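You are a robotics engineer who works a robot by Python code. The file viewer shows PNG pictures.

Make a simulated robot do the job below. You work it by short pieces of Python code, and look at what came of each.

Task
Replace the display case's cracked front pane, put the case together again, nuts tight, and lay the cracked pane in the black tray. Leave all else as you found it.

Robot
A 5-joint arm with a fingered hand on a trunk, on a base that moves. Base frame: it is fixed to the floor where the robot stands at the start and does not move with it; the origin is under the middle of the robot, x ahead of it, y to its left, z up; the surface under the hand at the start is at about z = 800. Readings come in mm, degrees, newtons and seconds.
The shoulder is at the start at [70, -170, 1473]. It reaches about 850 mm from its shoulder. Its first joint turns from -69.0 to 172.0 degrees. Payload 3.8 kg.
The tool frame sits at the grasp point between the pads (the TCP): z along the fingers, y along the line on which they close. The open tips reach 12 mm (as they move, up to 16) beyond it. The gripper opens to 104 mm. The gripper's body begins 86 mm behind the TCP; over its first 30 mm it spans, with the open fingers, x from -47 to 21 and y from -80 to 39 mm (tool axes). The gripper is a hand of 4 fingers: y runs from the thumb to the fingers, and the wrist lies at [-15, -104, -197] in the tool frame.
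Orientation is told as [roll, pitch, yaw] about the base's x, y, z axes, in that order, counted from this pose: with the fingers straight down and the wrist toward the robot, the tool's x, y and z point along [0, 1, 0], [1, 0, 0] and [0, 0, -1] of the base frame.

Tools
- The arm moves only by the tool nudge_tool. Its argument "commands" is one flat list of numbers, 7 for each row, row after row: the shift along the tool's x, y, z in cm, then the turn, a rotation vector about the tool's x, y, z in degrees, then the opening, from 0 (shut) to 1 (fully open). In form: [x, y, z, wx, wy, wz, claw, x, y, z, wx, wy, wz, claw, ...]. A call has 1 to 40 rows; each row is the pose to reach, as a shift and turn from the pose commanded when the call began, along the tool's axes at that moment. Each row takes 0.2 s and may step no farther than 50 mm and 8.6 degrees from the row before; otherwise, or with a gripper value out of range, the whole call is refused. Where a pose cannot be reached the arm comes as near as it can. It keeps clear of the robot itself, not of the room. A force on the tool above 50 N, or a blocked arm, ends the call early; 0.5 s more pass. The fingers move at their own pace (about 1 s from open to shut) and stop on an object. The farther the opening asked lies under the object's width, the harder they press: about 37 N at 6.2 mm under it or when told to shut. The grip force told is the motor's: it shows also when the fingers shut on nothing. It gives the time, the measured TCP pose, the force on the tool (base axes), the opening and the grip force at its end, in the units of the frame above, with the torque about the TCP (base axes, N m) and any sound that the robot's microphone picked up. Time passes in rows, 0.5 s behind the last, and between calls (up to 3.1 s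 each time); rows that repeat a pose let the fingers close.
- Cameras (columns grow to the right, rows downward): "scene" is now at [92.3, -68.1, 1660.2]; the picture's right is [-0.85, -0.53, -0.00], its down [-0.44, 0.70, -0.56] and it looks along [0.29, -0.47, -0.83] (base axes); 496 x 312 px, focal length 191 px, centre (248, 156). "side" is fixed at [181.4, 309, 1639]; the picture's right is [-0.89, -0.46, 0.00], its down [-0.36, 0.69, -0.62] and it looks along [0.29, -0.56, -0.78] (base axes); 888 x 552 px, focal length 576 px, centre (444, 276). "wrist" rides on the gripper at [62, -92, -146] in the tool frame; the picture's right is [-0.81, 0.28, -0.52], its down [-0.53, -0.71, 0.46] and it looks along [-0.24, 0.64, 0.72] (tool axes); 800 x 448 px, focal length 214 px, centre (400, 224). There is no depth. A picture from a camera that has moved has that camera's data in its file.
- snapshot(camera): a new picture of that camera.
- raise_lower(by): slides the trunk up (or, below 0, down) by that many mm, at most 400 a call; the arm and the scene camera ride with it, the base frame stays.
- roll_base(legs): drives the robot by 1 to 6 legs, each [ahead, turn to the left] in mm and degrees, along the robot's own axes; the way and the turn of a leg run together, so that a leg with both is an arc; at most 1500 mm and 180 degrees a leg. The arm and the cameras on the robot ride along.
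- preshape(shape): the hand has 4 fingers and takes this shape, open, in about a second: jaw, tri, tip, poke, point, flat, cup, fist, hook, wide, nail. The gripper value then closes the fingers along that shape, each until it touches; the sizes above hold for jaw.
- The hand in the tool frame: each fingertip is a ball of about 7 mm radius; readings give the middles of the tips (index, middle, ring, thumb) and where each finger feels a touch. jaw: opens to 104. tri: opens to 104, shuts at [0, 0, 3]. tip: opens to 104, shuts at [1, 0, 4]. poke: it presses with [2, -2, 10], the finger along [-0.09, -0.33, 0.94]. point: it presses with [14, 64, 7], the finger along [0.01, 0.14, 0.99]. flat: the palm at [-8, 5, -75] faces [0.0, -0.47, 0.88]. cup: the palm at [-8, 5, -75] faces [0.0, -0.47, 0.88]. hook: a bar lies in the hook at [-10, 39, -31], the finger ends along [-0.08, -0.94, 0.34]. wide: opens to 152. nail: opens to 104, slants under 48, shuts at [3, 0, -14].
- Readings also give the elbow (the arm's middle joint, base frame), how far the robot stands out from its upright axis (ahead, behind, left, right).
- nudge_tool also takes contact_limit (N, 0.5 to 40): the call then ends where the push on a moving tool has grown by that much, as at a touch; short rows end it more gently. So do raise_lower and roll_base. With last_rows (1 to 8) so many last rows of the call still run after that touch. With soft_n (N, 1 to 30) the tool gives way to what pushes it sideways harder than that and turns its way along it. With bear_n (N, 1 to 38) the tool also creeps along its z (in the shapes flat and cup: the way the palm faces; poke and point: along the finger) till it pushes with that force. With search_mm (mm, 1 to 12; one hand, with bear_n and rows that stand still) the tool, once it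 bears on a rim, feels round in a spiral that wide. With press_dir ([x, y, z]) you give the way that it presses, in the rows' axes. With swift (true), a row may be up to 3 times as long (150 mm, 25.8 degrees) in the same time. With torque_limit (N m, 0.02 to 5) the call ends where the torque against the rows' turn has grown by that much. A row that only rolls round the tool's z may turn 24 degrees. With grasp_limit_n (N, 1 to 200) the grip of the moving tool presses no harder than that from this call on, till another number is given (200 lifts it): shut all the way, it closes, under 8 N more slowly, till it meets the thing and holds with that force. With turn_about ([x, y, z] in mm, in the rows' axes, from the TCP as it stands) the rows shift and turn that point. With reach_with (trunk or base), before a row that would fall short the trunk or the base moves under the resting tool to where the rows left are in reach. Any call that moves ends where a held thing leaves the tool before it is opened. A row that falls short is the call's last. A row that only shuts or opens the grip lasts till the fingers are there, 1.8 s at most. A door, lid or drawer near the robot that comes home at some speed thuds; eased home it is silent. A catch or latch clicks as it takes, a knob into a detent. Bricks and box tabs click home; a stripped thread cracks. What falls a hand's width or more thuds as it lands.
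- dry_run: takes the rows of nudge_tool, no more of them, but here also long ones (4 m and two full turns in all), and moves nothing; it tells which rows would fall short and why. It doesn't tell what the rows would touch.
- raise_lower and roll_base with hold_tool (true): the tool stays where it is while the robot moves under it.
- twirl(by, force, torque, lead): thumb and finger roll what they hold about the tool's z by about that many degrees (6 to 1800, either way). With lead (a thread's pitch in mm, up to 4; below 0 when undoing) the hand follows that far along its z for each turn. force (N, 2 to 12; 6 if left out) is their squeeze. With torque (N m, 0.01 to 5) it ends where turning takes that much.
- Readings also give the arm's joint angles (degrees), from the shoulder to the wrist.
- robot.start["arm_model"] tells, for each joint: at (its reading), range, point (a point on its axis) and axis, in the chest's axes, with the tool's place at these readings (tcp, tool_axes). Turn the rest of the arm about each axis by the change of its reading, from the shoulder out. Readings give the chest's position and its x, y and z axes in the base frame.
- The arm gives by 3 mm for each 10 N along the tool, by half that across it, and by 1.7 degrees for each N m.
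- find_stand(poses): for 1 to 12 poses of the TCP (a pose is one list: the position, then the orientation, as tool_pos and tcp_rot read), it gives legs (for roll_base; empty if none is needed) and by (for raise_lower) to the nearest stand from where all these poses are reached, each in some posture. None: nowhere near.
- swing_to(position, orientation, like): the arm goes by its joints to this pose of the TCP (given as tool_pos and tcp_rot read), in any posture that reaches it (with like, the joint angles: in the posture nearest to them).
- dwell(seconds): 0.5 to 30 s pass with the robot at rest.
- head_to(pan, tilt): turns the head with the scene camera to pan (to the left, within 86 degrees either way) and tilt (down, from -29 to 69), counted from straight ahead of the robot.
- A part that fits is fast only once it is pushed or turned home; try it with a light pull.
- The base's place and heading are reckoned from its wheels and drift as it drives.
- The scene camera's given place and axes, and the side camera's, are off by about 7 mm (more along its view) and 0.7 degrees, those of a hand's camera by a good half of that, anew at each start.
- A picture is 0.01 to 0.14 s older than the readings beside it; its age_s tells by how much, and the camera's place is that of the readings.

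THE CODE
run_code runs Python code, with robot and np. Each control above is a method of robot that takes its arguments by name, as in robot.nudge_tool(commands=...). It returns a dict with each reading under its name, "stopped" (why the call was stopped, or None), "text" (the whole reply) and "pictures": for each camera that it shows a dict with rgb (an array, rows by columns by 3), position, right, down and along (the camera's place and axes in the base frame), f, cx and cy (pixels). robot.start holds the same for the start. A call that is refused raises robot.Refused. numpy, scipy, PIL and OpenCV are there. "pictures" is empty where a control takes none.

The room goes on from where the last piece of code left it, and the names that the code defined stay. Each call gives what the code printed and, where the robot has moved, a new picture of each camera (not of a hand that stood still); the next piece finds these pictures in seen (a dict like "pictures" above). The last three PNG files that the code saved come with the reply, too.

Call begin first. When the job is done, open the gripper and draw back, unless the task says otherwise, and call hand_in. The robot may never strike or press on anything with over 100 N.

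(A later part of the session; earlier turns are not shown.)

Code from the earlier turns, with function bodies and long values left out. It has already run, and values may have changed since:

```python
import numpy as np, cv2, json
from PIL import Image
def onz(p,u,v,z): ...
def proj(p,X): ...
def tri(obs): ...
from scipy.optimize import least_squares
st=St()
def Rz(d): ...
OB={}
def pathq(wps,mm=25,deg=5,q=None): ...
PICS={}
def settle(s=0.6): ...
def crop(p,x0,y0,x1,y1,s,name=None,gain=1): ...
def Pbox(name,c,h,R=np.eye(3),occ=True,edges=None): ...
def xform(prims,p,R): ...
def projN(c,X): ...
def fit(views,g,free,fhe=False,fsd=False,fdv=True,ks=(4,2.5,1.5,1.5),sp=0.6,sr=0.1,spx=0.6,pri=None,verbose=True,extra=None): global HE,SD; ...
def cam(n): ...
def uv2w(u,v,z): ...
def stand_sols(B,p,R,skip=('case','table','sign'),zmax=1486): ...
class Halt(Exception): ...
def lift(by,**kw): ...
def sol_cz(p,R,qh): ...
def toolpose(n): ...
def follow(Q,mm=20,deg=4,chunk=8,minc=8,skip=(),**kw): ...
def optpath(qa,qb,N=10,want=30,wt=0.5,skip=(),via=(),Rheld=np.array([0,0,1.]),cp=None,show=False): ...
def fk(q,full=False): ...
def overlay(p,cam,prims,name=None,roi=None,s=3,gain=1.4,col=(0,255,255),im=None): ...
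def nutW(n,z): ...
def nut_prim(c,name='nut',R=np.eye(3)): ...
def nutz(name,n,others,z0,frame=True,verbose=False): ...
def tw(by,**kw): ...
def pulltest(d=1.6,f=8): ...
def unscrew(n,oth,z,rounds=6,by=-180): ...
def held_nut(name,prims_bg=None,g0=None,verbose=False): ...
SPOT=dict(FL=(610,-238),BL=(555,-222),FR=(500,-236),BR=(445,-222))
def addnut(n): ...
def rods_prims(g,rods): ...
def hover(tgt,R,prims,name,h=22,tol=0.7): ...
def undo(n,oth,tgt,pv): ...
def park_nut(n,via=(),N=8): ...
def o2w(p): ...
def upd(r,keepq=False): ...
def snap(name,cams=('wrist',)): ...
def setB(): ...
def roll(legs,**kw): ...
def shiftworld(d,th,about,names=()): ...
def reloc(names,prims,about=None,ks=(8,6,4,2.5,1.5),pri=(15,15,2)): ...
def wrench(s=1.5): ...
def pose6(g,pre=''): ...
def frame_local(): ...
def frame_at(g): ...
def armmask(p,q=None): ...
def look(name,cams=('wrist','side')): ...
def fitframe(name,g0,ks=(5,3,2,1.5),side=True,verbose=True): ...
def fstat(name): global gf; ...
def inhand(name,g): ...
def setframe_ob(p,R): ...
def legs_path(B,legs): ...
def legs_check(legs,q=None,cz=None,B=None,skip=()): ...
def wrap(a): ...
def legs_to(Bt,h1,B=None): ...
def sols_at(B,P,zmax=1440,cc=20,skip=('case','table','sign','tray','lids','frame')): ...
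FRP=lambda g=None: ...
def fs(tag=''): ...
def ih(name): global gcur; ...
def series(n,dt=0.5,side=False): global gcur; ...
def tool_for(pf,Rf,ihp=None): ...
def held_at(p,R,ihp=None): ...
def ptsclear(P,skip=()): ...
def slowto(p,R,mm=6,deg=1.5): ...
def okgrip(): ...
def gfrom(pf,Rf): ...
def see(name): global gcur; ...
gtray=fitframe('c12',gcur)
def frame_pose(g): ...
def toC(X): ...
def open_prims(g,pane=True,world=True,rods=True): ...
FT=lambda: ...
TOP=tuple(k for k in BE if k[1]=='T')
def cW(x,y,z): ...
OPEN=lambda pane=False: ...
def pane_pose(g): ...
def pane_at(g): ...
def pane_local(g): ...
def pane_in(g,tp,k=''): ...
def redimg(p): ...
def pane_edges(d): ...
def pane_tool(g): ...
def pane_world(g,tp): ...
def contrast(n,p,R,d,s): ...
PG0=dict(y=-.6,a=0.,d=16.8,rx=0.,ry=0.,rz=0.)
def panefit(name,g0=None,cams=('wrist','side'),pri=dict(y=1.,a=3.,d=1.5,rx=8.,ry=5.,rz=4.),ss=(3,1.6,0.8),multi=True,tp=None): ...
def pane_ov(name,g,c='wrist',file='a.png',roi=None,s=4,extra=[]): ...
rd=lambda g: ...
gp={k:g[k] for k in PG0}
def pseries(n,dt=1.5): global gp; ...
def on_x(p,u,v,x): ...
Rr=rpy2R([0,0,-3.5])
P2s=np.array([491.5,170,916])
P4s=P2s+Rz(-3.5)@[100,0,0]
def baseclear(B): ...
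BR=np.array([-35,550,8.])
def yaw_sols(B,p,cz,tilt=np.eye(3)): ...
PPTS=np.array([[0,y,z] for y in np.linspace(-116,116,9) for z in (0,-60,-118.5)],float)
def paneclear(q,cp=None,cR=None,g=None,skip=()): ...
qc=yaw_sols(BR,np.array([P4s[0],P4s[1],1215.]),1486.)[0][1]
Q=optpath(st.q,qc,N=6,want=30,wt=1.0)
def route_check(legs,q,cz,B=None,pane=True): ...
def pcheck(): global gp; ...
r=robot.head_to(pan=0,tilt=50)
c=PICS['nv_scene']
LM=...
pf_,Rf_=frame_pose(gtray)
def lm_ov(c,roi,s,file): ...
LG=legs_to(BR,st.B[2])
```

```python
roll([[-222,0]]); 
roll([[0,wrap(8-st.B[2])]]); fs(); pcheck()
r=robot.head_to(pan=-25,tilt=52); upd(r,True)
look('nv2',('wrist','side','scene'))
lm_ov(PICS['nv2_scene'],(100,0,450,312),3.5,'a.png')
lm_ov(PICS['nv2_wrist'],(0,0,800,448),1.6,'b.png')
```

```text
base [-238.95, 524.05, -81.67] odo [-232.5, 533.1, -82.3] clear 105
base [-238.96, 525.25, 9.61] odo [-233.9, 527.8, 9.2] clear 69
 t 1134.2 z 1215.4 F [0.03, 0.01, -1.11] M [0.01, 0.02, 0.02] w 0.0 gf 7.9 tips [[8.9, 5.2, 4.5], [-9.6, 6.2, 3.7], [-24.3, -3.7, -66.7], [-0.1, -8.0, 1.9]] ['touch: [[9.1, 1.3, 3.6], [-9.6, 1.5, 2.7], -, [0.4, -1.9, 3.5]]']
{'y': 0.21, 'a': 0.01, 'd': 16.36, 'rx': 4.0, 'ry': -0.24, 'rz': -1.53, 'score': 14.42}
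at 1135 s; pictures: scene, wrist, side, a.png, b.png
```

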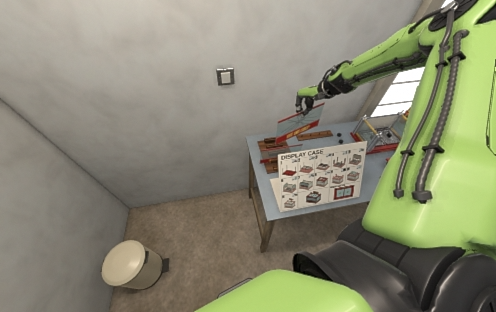

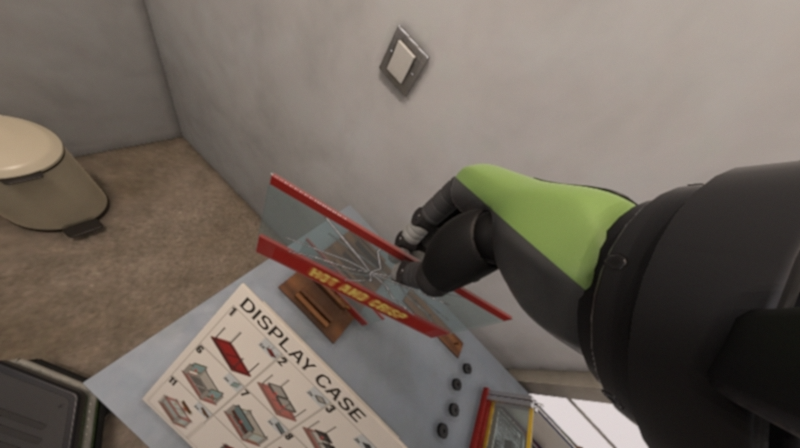

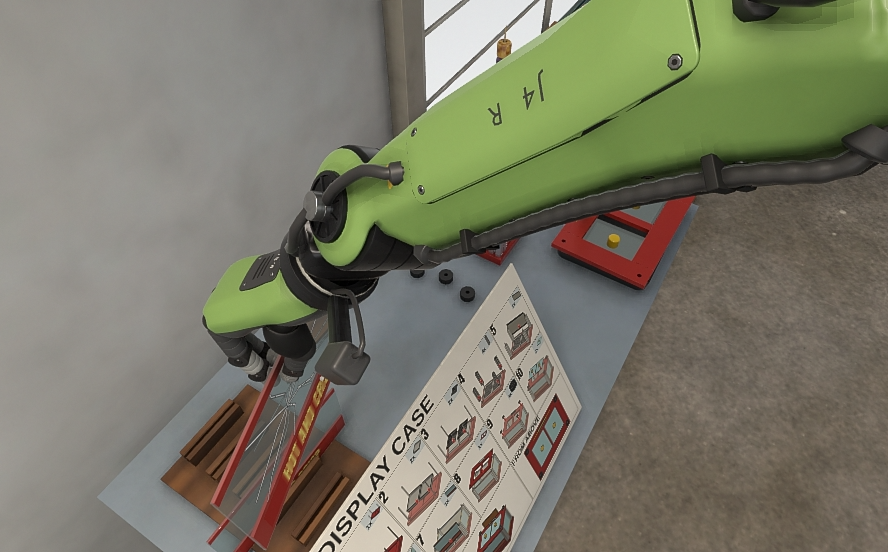

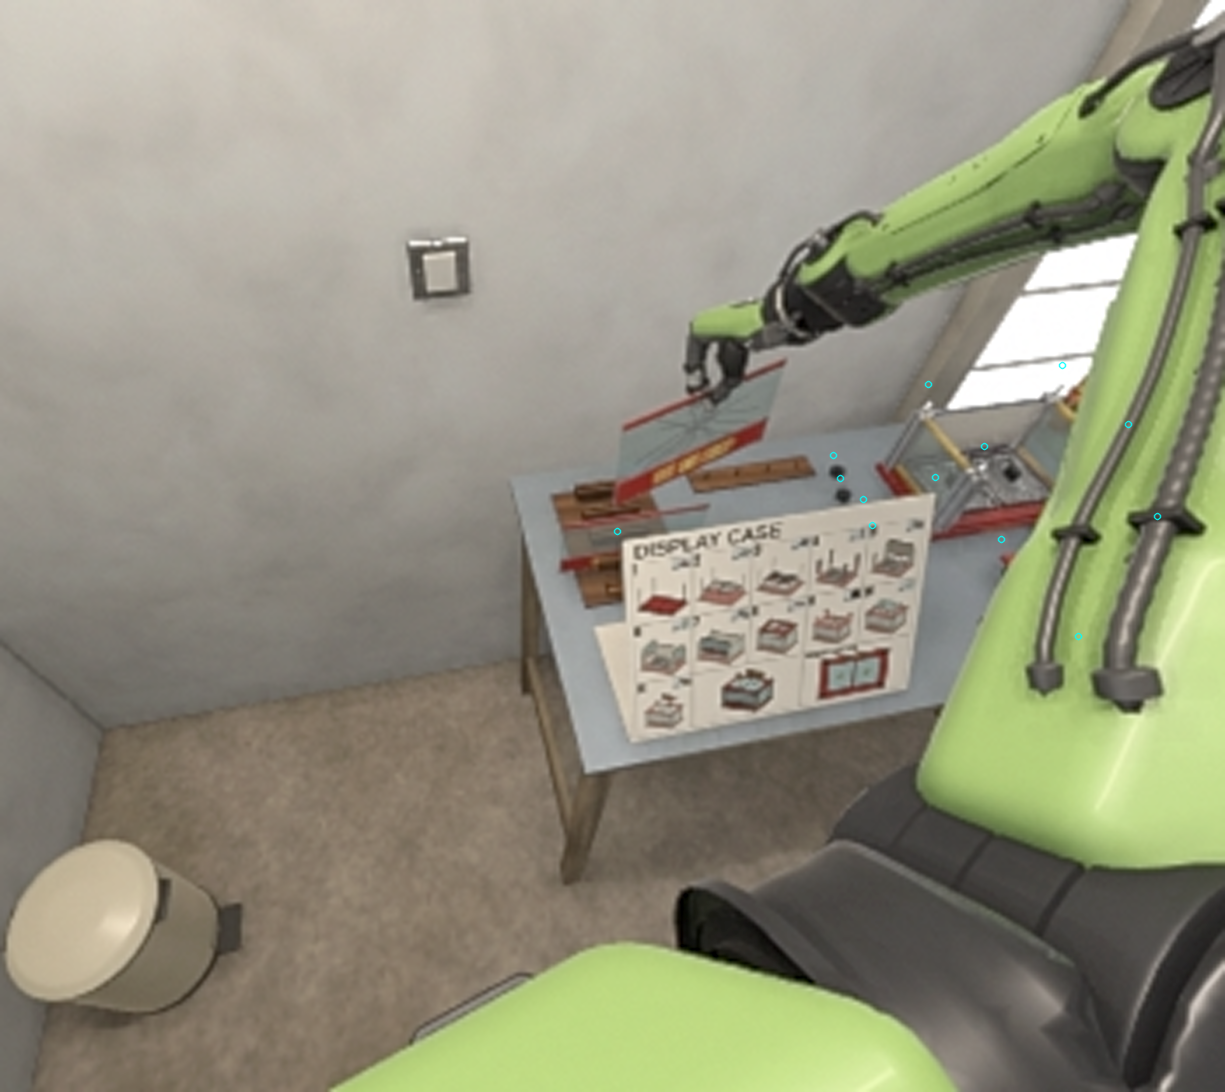

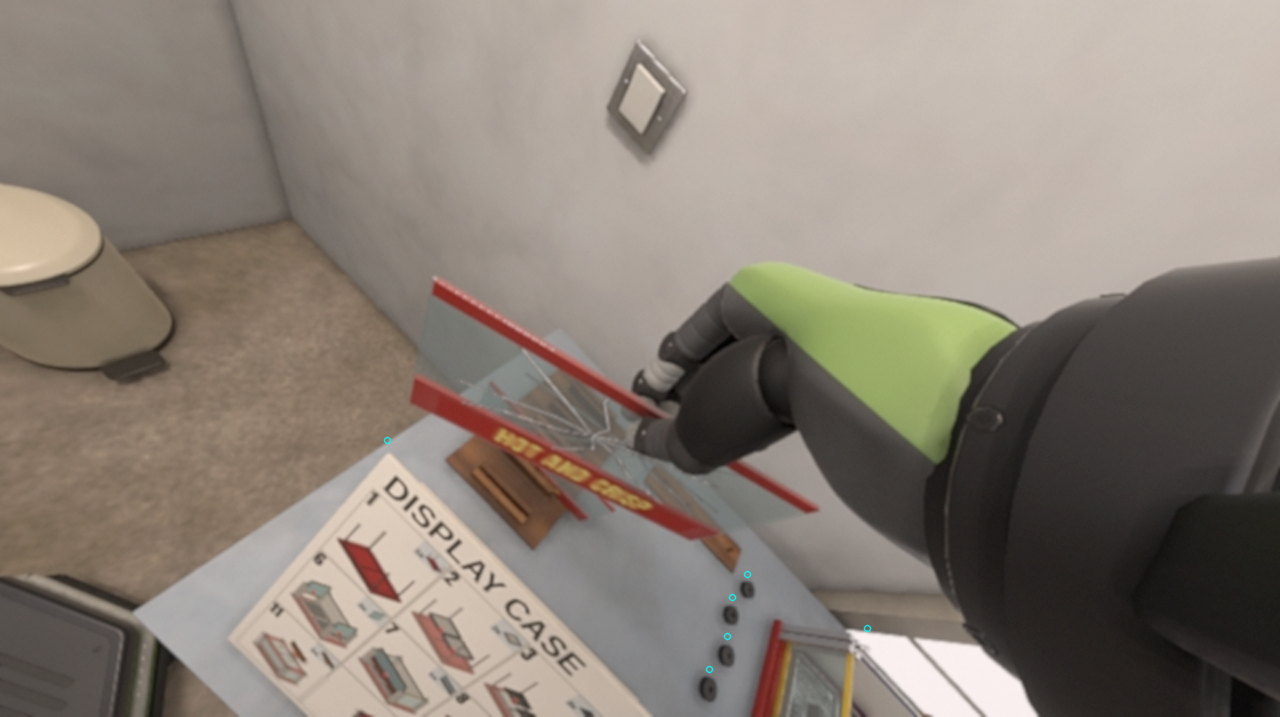

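```python
def reloc_pts(name,pairs):
    c=cam(name); A=np.array([X for X,_ in pairs],float); U=np.array([u for _,u in pairs],float); about=A.mean(0)*[1,1,0]
    f=lambda x:(projN(c,(A-about)@Rz(x[2]).T+about+[x[0],x[1],0])[0]-U).ravel()
    s=least_squares(f,np.zeros(3)); x=s.x; print('seen offset',x,'res',np.round(s.fun,1))
    shiftworld(-x[:2],-x[2],about+[x[0],x[1],0],[name]); print('base now',np.round(st.B,2).tolist())
cs=cam('c12_side')
TABC=[onz(cs,98,497,802)]; print(TABC, LM['FL'])
sh_=np.array([343,264,1067.])
reloc_pts('nv2_wrist',[(LM['FL'],(747/1.6,589/1.6)),(LM['BL'],(731/1.6,614/1.6)),(LM['FR'],(726/1.6,654/1.6)),(LM['BR'],(708/1.6,687/1.6)),(sh_,(389/1.6,453/1.6)),(TABC[0],(556/1.6,331/1.6))])
lm_ov(cam('nv2_wrist')|{'rgb':PICS['nv2_wrist']['rgb']},(0,0,800,448),1.6,'b.png')
for d in (180,200,220):
    B=np.array([st.B[0]+d*np.cos(np.radians(st.B[2])),st.B[1]+d*np.sin(np.radians(st.B[2])),st.B[2]]); print(d,B,baseclear(B),stand_sols(B,P2s,Rr,skip=('newpane','rack')),stand_sols(B,P4s,Rr,skip=('newpane','rack')))
```

```text
[array([737.33, 308.06, 802.  ])] [ 590.93 -282.04  815.  ]
seen offset [-12.13  -7.02  -0.79] res [ 1.4 -0.1  1.6 -0.6  1.3 -0.1  0.8  0.3 -2.1 -0.2  3.6 -2. ]
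base now [-235.27, 521.89, 10.4]
180 [-58.23 554.38  10.4 ] 41 [(1299, [-58, 117, 97, -16, 129], (20.264694209550655, 'sheet', 'fore'), 200)] [(1240, [-61, 131, 78, 1, 143], (93.68178723630842, 'sheet', 'fore'), 158)]
200 [-38.56 557.99  10.4 ] 55 [(1309, [-57, 113, 99, -18, 125], (20.26583715301632, 'sheet', 'fore'), 204)] [(1253, [-60, 129, 81, -2, 140], (94.04687596310089, 'wall', 'hand3'), 161)]
220 [-18.88 561.59  10.4 ] 56 [(1320, [-57, 109, 101, -20, 120], (20.26697850966751, 'sheet', 'fore'), 210)] [(1265, [-60, 125, 85, -5, 137], (94.04826093172656, 'wall', 'hand3'), 167)]
at 1135 s; pictures: b.png
```

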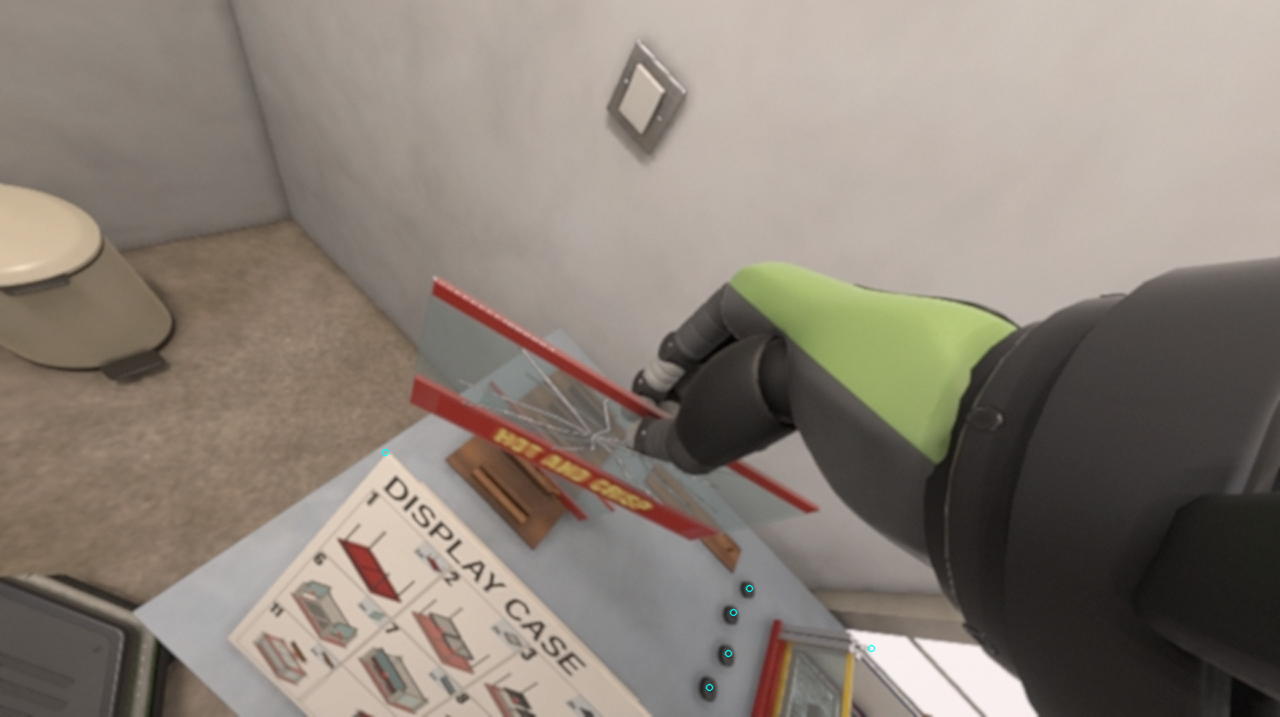

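```python
route_check([[195,0]],st.q,st.cz)
roll([[195,0]]); fs(); pcheck()
look('r0',('wrist','side','scene'))
cz4,q4=sol_cz(P4s,Rr,[-60,129,81,-2,140]); print(cz4,q4)
Q=optpath(st.q,q4,N=4,want=40,wt=1.0); print([('%.0f %s'%paneclear(q)) for q in pathq(Q,25,5)])
```

```text
legs [[195, 0]] end [-43.5, 557.1, 10.4] arm 88 wall hand3 base 34 chest 303
pane (55.46555239742893, 'sheet')
base [-44.78, 554.96, 10.27] odo [-43.0, 558.3, 9.2] clear 52
 t 1138.7 z 1214.1 F [-0.12, -0.23, -0.98] M [0.01, 0.03, -0.01] w 0.0 gf 8.2 tips [[8.9, 5.2, 4.5], [-9.6, 6.2, 3.7], [-24.3, -3.7, -66.7], [-0.1, -8.0, 1.9]] ['touch: [[7.7, 0.6, 4.0], [-9.3, 1.2, 2.9], -, [0.4, -2.4, 2.8]]']
{'y': 0.19, 'a': 0.12, 'd': 16.42, 'rx': 4.29, 'ry': -0.26, 'rz': -1.66, 'score': 17.41}
1248.4712463017167 [-60.74 129.89  80.53  -1.28 141.46]
path: rows 8 max tilt 0.1 clear 88.8 ('wall', 'hand3') ends 90.2 94.0
['126 wall', '135 wall', '145 wall', '145 newpane']
at 1139 s; pictures: scene, wrist, side
```

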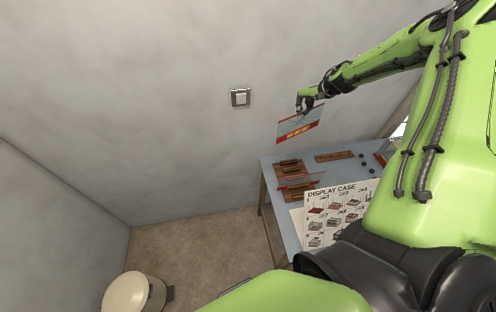

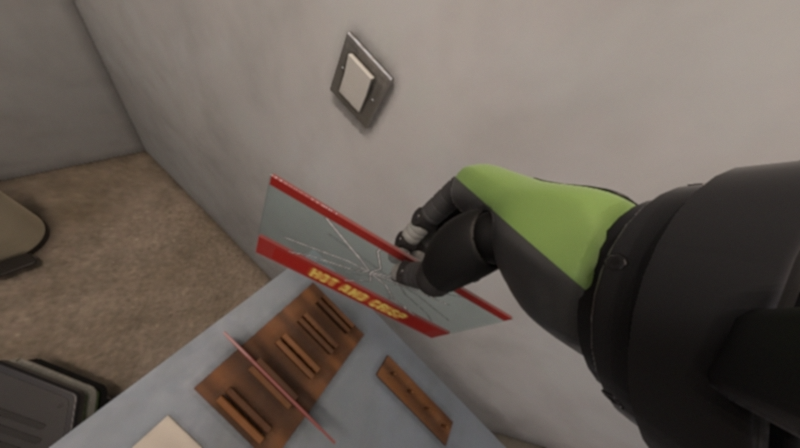

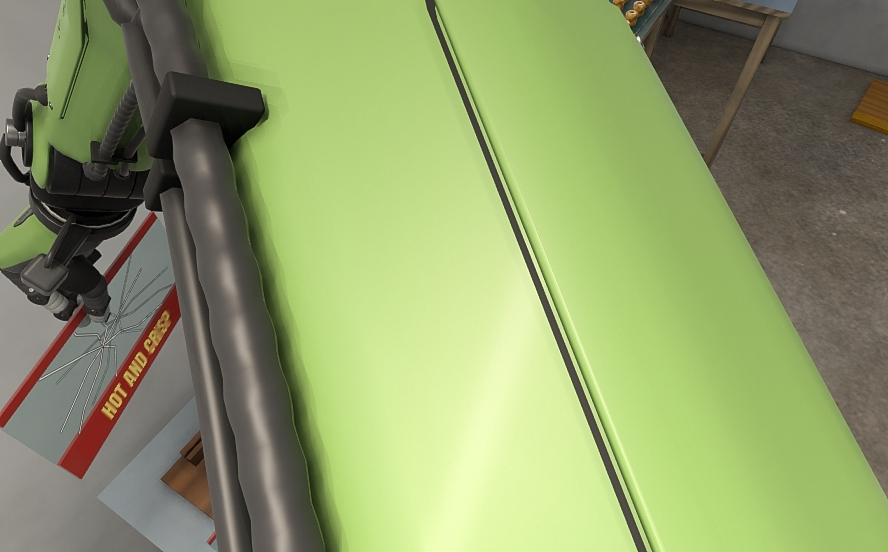

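```python
lift(-90); settle(); look('r1')
follow(Q,mm=12,deg=2.5,minc=30); settle(); look('r2')
lift(-90); settle(); look('r3'); fs(); print(st.p)
crop(PICS['r3_wrist'],130,130,530,448,3,'a.png',1.4)
crop(PICS['c12_side'],140,360,400,552,4.5,'b.png',1.3)
crop(PICS['r1_wrist'],130,200,480,448,3.4,'c.png',1.4)
```

```text
t 1145.7 z 975.2 F [-0.1, 0.26, -1.05] M [0.01, 0.01, 0.0] w 0.0 gf 7.9 tips [[8.9, 5.2, 4.5], [-9.6, 6.2, 3.7], [-24.3, -3.7, -66.7], [-0.1, -8.0, 1.9]] ['touch: [[7.7, 0.7, 4.6], [-8.5, 1.5, 3.1], -, [0.6, -1.5, 3.8]]']
[588.93 164.89 975.2 ]
at 1146 s; pictures: scene, wrist, side, a.png, b.png, c.png
```

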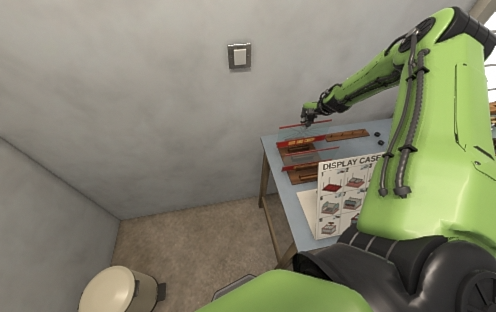

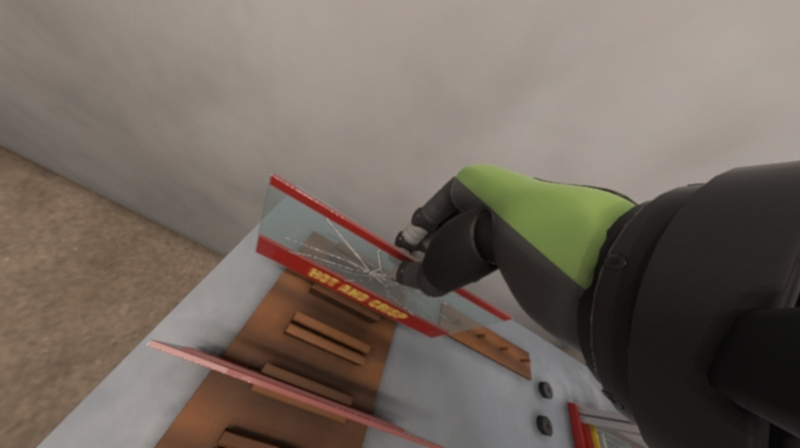

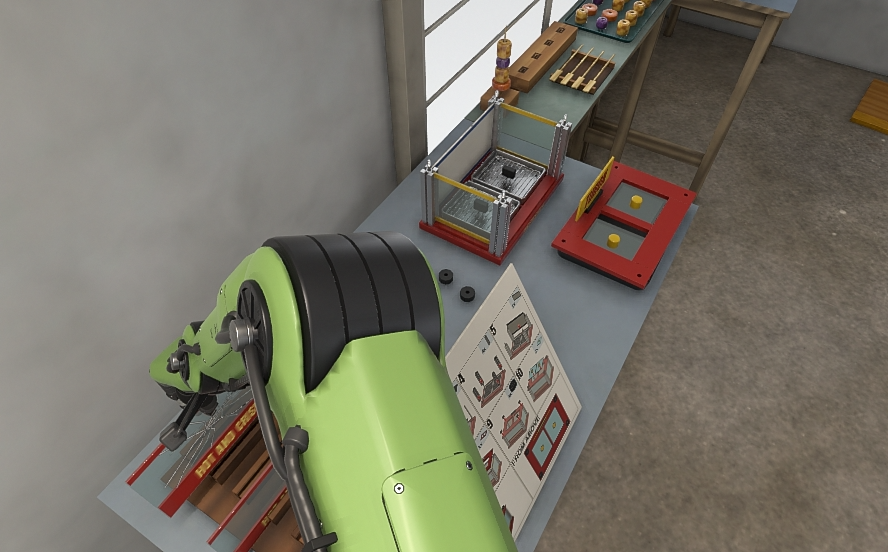

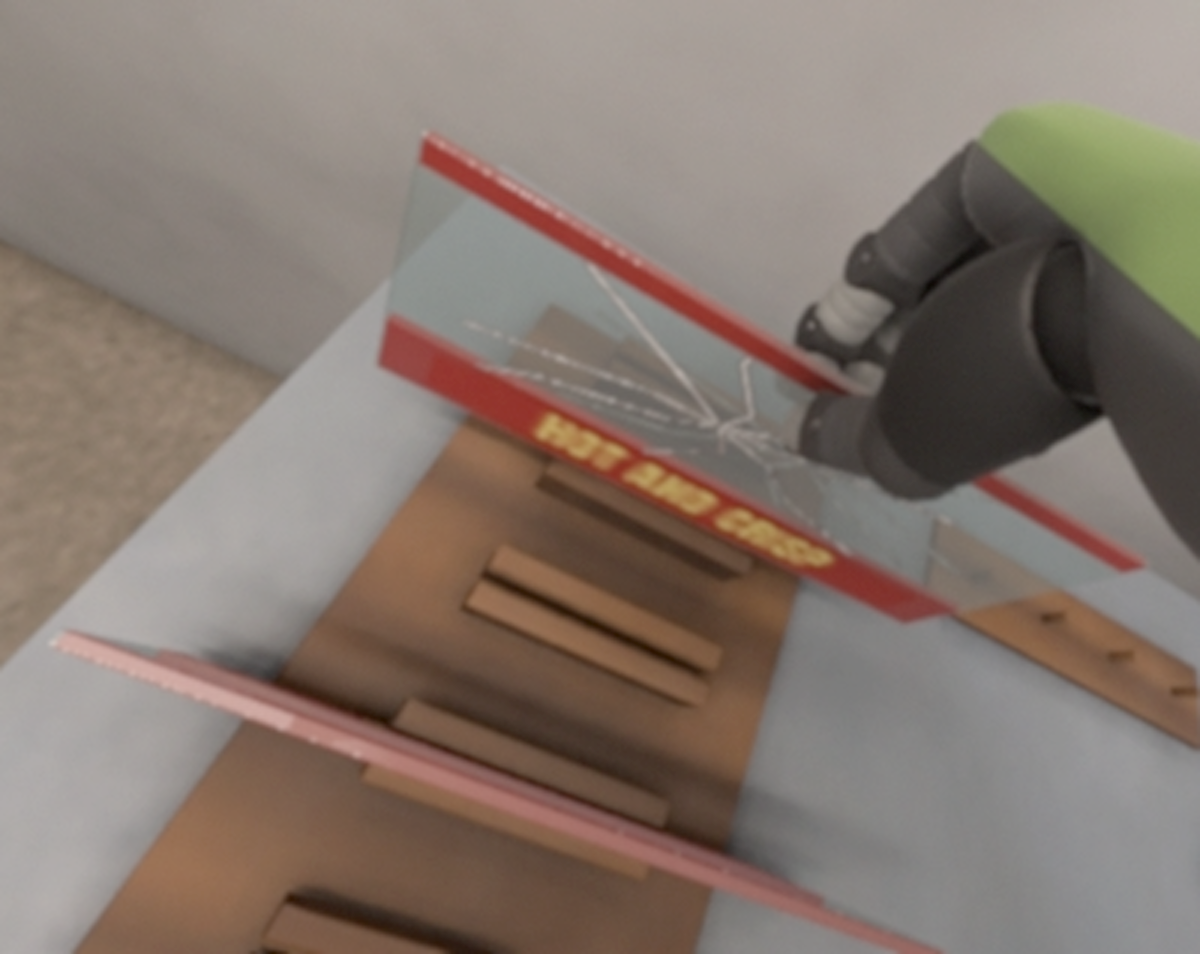

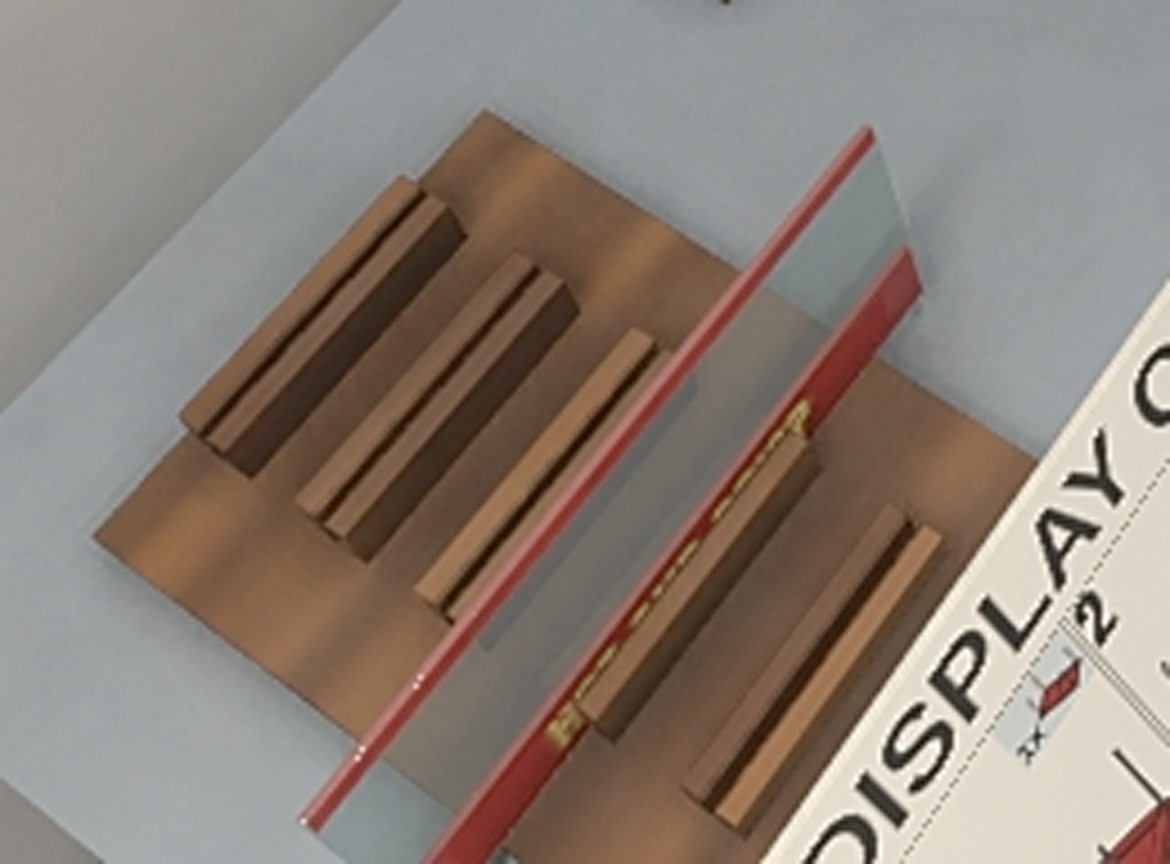

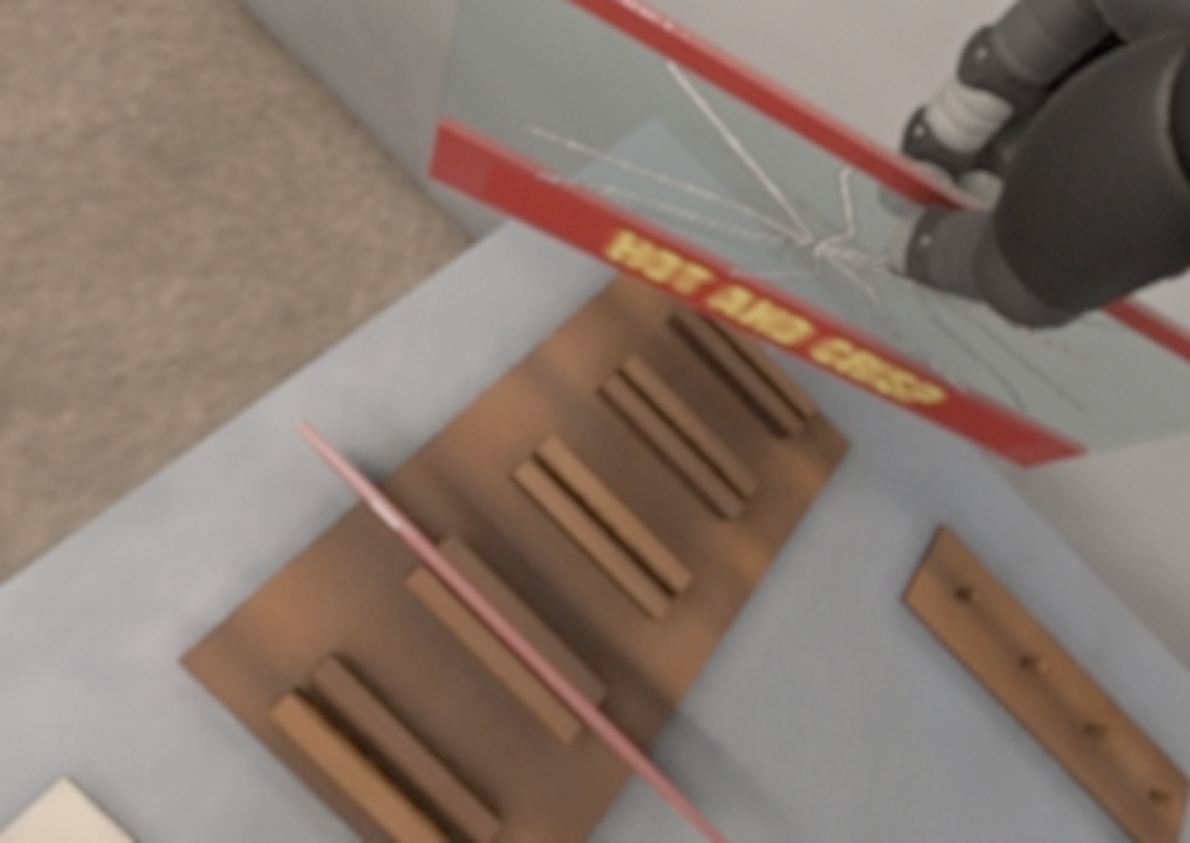

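```python
cs=cam('c12_side'); S=lambda u,v:(140+u/4.5,360+v/4.5)
w3=cam('r3_wrist'); W3=lambda u,v:(130+u/3,130+v/3); w1=cam('r1_wrist'); W1=lambda u,v:(130+u/3.4,200+v/3.4)
print(tri([(w3,*W3(466,603)),(w1,*W1(513,472))]),tri([(w3,*W3(697,707)),(w1,*W1(659,619))]),tri([(w3,*W3(722,652)),(w1,*W1(694,577))]))
print('side',[onz(cs,*S(u,v),z) for u,v,z in[(485,110,806),(93,537,806),(635,327,831),(415,588,831),(656,338,831),(918,523,831),(941,535,831),(683,790,831),(738,833,831),(403,175,831),(180,417,831)]])
print('wrist',[onz(w1,*W1(u,v),z) for u,v,z in[(850,443,806),(180,660,806),(694,577,831),(552,435,831),(272,712,831)]])
```

```text
(array([532.21, 215.84, 839.47]), [array([ 0.1, -0.5]), array([-0.2,  0.3])]) (array([527.26, 114.23, 825.87]), [array([ 0.2, -0.7]), array([-0.3,  0.5])]) (array([548.24, 112.41, 830.68]), [array([ 0.2, -0.9]), array([-0.4,  0.7])])
side [array([662.64,  68.95, 806.  ]), array([674.34, 247.96, 806.  ]), array([552.59, 115.62, 831.  ]), array([560.01, 215.24, 831.  ]), array([544.13, 115.45, 831.  ]), array([433.94, 126.08, 831.  ]), array([425.47, 125.86, 831.  ]), array([450.95, 224.08, 831.  ]), array([429.54, 226.14, 831.  ]), array([656.77, 108.76, 831.  ]), array([663.12, 208.28, 831.  ])]
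wrist [array([659.26,  69.01, 806.  ]), array([423.12, 260.96, 806.  ]), array([549.24, 112.64, 831.  ]), array([554.77, 213.83, 831.  ]), array([430.76, 221.23, 831.  ])]
at 1146 s; pictures: none, as the robot has not moved
```

```python
RK=dict(kx=547.,ky=167.,kyaw=-4.1,kb=806.,kt=831.,kl=50.,kw=8.,bx0=-122.,bx1=121.,by=90.,s1=-107.,s2=-56.,s3=-2.5,s4=51.,s5=102.,g1=5.,g2=5.,g3=5.,g4=5.,g5=5.)
def rack_prims(g,world=True,skip=()):
    o=[Pbox('rb',[(g['bx0']+g['bx1'])/2,0,g['kb']-1.5],[(g['bx1']-g['bx0'])/2,g['by'],1.5],edges='sil')]
    for i in range(1,6):
        for s in(-1,1): o.append(Pbox(f'rail{i}{s}',[g[f's{i}']+s*(g[f'g{i}']+g['kw'])/2,0,(g['kt']+g['kb'])/2],[g['kw']/2,g['kl'],(g['kt']-g['kb'])/2],edges=() if i in skip else TOP))
    return xform(o,np.array([g['kx'],g['ky'],0]),Rz(g['kyaw'])) if world else o
def pane_occ(p,R,nm): return xform([Pbox(nm,[0,0,-59],[3,118,61],edges=())],p,R)
NPocc=pane_occ(np.array([491.5,170,929]),Rz(-3.5),'np')
SHocc=[Pbox('sheet',OB['sheet'][0],OB['sheet'][1],OB['sheet'][2],edges=())]
RK1=fit({'c12_side':lambda g:rack_prims(g)+NPocc+SHocc},RK,['kx','ky','kyaw','s1','s2','s4','s5','kl','kw','by','bx1','g1','g3','g4','g5'],ks=(4,3,2,1.5),pri=dict(kx=4,ky=4,kyaw=1,s1=4,s2=4,s4=4,s5=4,kl=2,kw=1,by=2,bx1=3,g1=1.5,g3=1.5,g4=1.5,g5=1.5))
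overlay(PICS['c12_side'],cs,rack_prims(RK1)+NPocc+SHocc,'b.png',(140,360,400,552),4.5);
def held_occ(n,g=None): return pane_occ(*pane_world(g or gp,toolpose(n+'_wrist')),'held')
nn=['r0','r1','r2','r3']
def reloc2(names,pf,about,ks=(8,6,4,2.5,1.5)):
    about=np.array(about,float)*[1,1,0]
    v={n+'_wrist':(lambda g,n=n:xform(pf,about-Rz(g['th'])@about+[g['x'],g['y'],0],Rz(g['th']))+held_occ(n)) for n in names}
    g=fit(v,dict(x=0,y=0,th=0),['x','y','th'],ks=ks,pri=dict(x=10,y=10,th=2),sp=.5,sr=.08)
    shiftworld(-np.array([g['x'],g['y']]),-g['th'],about+[g['x'],g['y'],0],list(v)); print('base now',np.round(st.B,2).tolist())
reloc2(nn,rack_prims(RK1)+NPocc,[547,167,0],ks=(4,3,2,1.5))
overlay(PICS['r3_wrist'],cam('r3_wrist'),rack_prims(RK1)+NPocc+held_occ('r3'),'a.png',(130,200,480,448),3.4);
```

```text
kx=545.56(0.15) ky=166.71(0.17) kyaw=-3.78(0.10) s1=-107.58(0.19) s2=-52.17(0.34) s4=51.97(0.21) s5=104.42(0.23) kl=50.00(2.00) kw=8.26(0.16) by=90.44(0.16) bx1=123.72(0.42) g1=4.95(0.30) g3=0.35(0.39) g4=4.61(0.34) g5=5.05(0.37)
   c12_side 237 / 249 med 0.11 
x=-0.45(0.31) y=-2.95(0.33) th=0.27(0.07)
   r0_wrist 168 / 229 med 0.43 [-0.23, 0.03, -0.38, 0.01, 0.03, 0.0]
   r1_wrist 143 / 222 med 0.25 [-0.05, -0.23, -0.76, -0.03, 0.0, -0.03]
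   r2_wrist 141 / 209 med 0.15 [-0.22, 0.26, -0.68, 0.03, 0.01, -0.0]
   r3_wrist 108 / 156 med 0.22 [0.5, -0.06, -0.41, -0.01, -0.03, 0.02]
base now [-42.46, 560.72, 9.99]
at 1146 s; pictures: b.png, a.png
```

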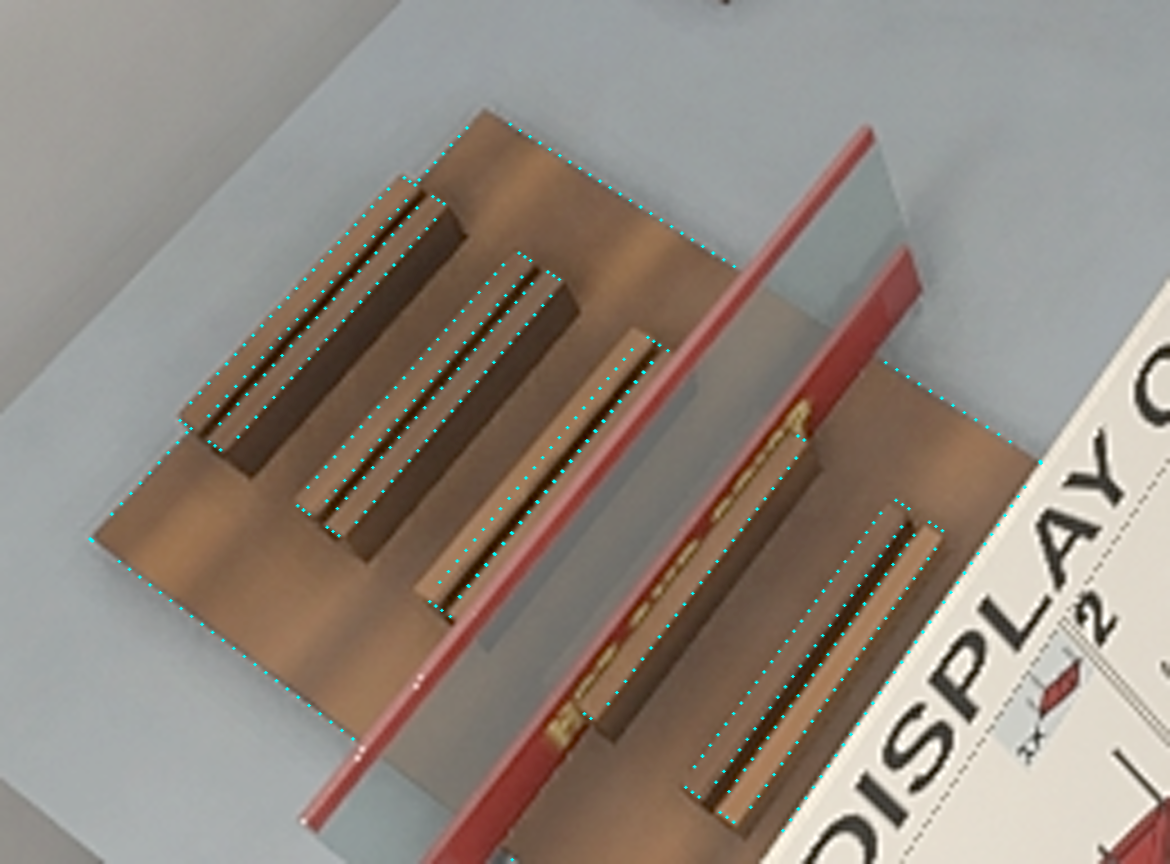

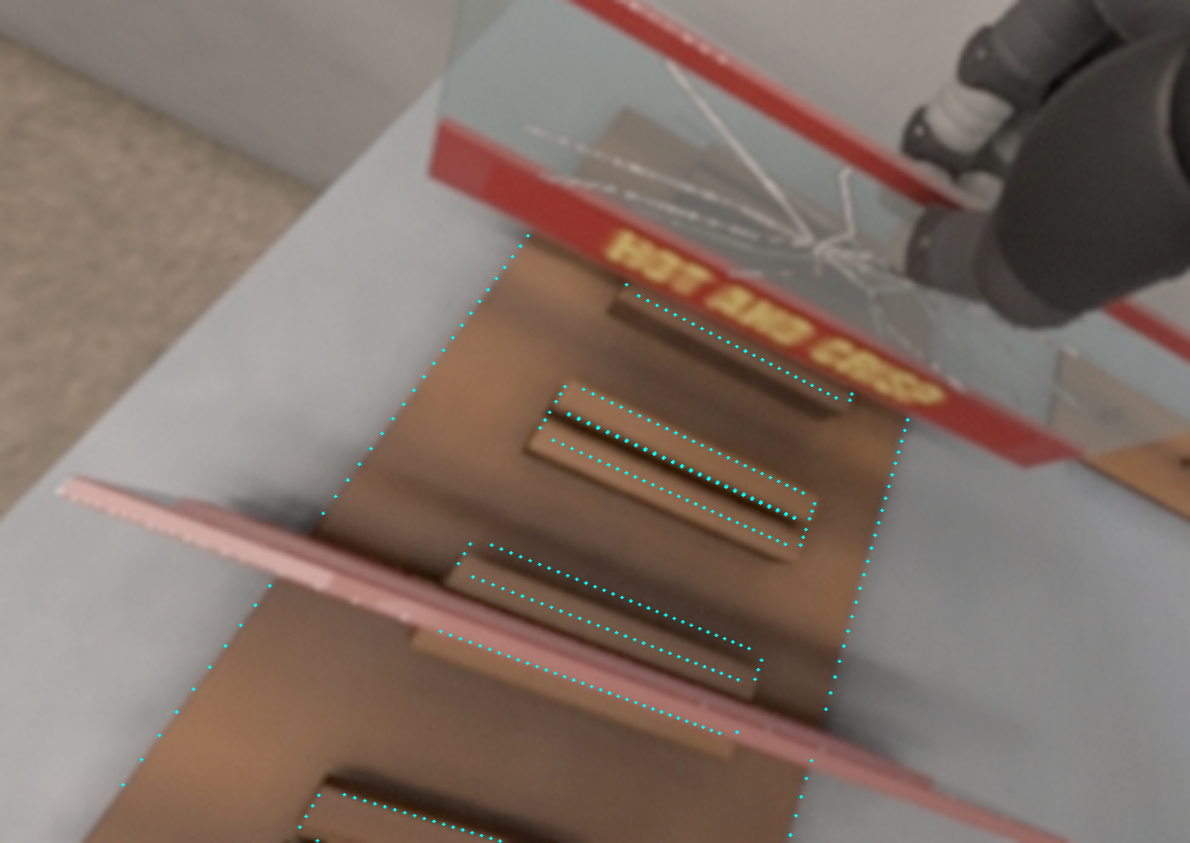

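```python
def rk(g):
    gg=dict(RK1); gg.update(g)
    for i in range(1,6): gg[f's{i}']=g['pitch']*(i-3); gg[f'g{i}']=g['gap']
    gg['bx0']=-g['bx']; gg['bx1']=g['bx']; return gg
g0=dict(kx=541.5,ky=167.5,kyaw=-3.8,kb=806.,kt=836.,kl=50.,kw=8.,bx=125.,by=90.,pitch=53.,gap=5.,x=0.,y=0.,th=0.)
ab=np.array([547,167,0.])
def mv(pr,g): return xform(pr,ab-Rz(g['th'])@ab+[g['x'],g['y'],0],Rz(g['th']))
for kt,kx in ((831,544.3),(836,542),(841,540)):
    g0.update(kt=kt,kx=kx,x=-2 if kt==831 else 0)
    v={n+'_wrist':(lambda g,n=n:mv(rack_prims(rk(g))+NPocc,g)+held_occ(n)) for n in nn}; v['c12_side']=lambda g:rack_prims(rk(g))+NPocc+SHocc
    gk=fit(v,g0,list(g0),ks=(2.5,2,1.5,1.5),pri=dict(kx=4,ky=4,kyaw=1,kb=2,kt=6,kl=2,kw=1,bx=3,by=2,pitch=1,gap=1,x=5,y=5,th=1),sp=.5,sr=.08)
overlay(PICS['r3_wrist'],cam('r3_wrist'),v['r3_wrist'](gk),'a.png',(130,200,480,448),3.4);
overlay(PICS['c12_side'],cs,v['c12_side'](gk),'b.png',(140,360,400,552),4.5);
overlay(PICS['r1_wrist'],cam('r1_wrist'),v['r1_wrist'](gk),'c.png',(130,200,480,448),3.4);
```

```text
kx=544.64(0.37) ky=166.94(0.22) kyaw=-3.81(0.10) kb=806.87(0.96) kt=833.13(0.84) kl=49.95(0.17) kw=8.69(0.07) bx=124.18(0.25) by=90.32(0.19) pitch=51.88(0.10) gap=4.42(0.10) x=-3.72(0.42) y=0.19(0.37) th=0.03(0.12)
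   r0_wrist 228 / 228 med 0.16 [-0.24, 0.05, -0.01, 0.02, 0.07, 0.0]
   r1_wrist 221 / 223 med 0.12 [-0.12, -0.14, 0.4, -0.02, 0.06, -0.01]
   r2_wrist 201 / 206 med 0.18 [-0.18, 0.24, 0.07, 0.04, 0.05, 0.01]
   r3_wrist 150 / 162 med 0.14 [0.56, -0.15, -0.45, -0.02, -0.04, -0.0]
   c12_side 199 / 236 med 0.17 
kx=544.54(0.37) ky=166.97(0.22) kyaw=-3.82(0.10) kb=806.98(0.96) kt=833.24(0.84) kl=49.94(0.17) kw=8.72(0.07) bx=124.15(0.26) by=90.31(0.19) pitch=51.91(0.10) gap=4.35(0.11) x=-3.61(0.42) y=0.17(0.37) th=0.04(0.12)
   r0_wrist 225 / 225 med 0.15 [-0.25, 0.06, 0.06, 0.02, 0.07, 0.0]
   r1_wrist 220 / 222 med 0.14 [-0.12, -0.14, 0.47, -0.02, 0.05, -0.01]
   r2_wrist 193 / 207 med 0.15 [-0.14, 0.24, -0.04, 0.04, 0.04, 0.01]
   r3_wrist 150 / 162 med 0.13 [0.55, -0.16, -0.36, -0.02, -0.03, -0.0]
   c12_side 200 / 236 med 0.18 
kx=544.42(0.37) ky=167.01(0.22) kyaw=-3.81(0.10) kb=807.28(0.96) kt=833.60(0.84) kl=49.90(0.17) kw=8.72(0.07) bx=124.06(0.25) by=90.25(0.19) pitch=51.86(0.10) gap=4.34(0.11) x=-3.53(0.42) y=0.18(0.37) th=0.03(0.12)
   r0_wrist 223 / 223 med 0.16 [-0.25, 0.06, 0.01, 0.02, 0.07, 0.0]
   r1_wrist 220 / 222 med 0.14 [-0.12, -0.14, 0.45, -0.02, 0.05, -0.01]
   r2_wrist 193 / 207 med 0.15 [-0.14, 0.24, -0.02, 0.04, 0.05, 0.01]
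   r3_wrist 151 / 163 med 0.14 [0.55, -0.16, -0.3, -0.02, -0.03, -0.0]
   c12_side 198 / 236 med 0.18
at 1146 s; pictures: a.png, b.png, c.png
```

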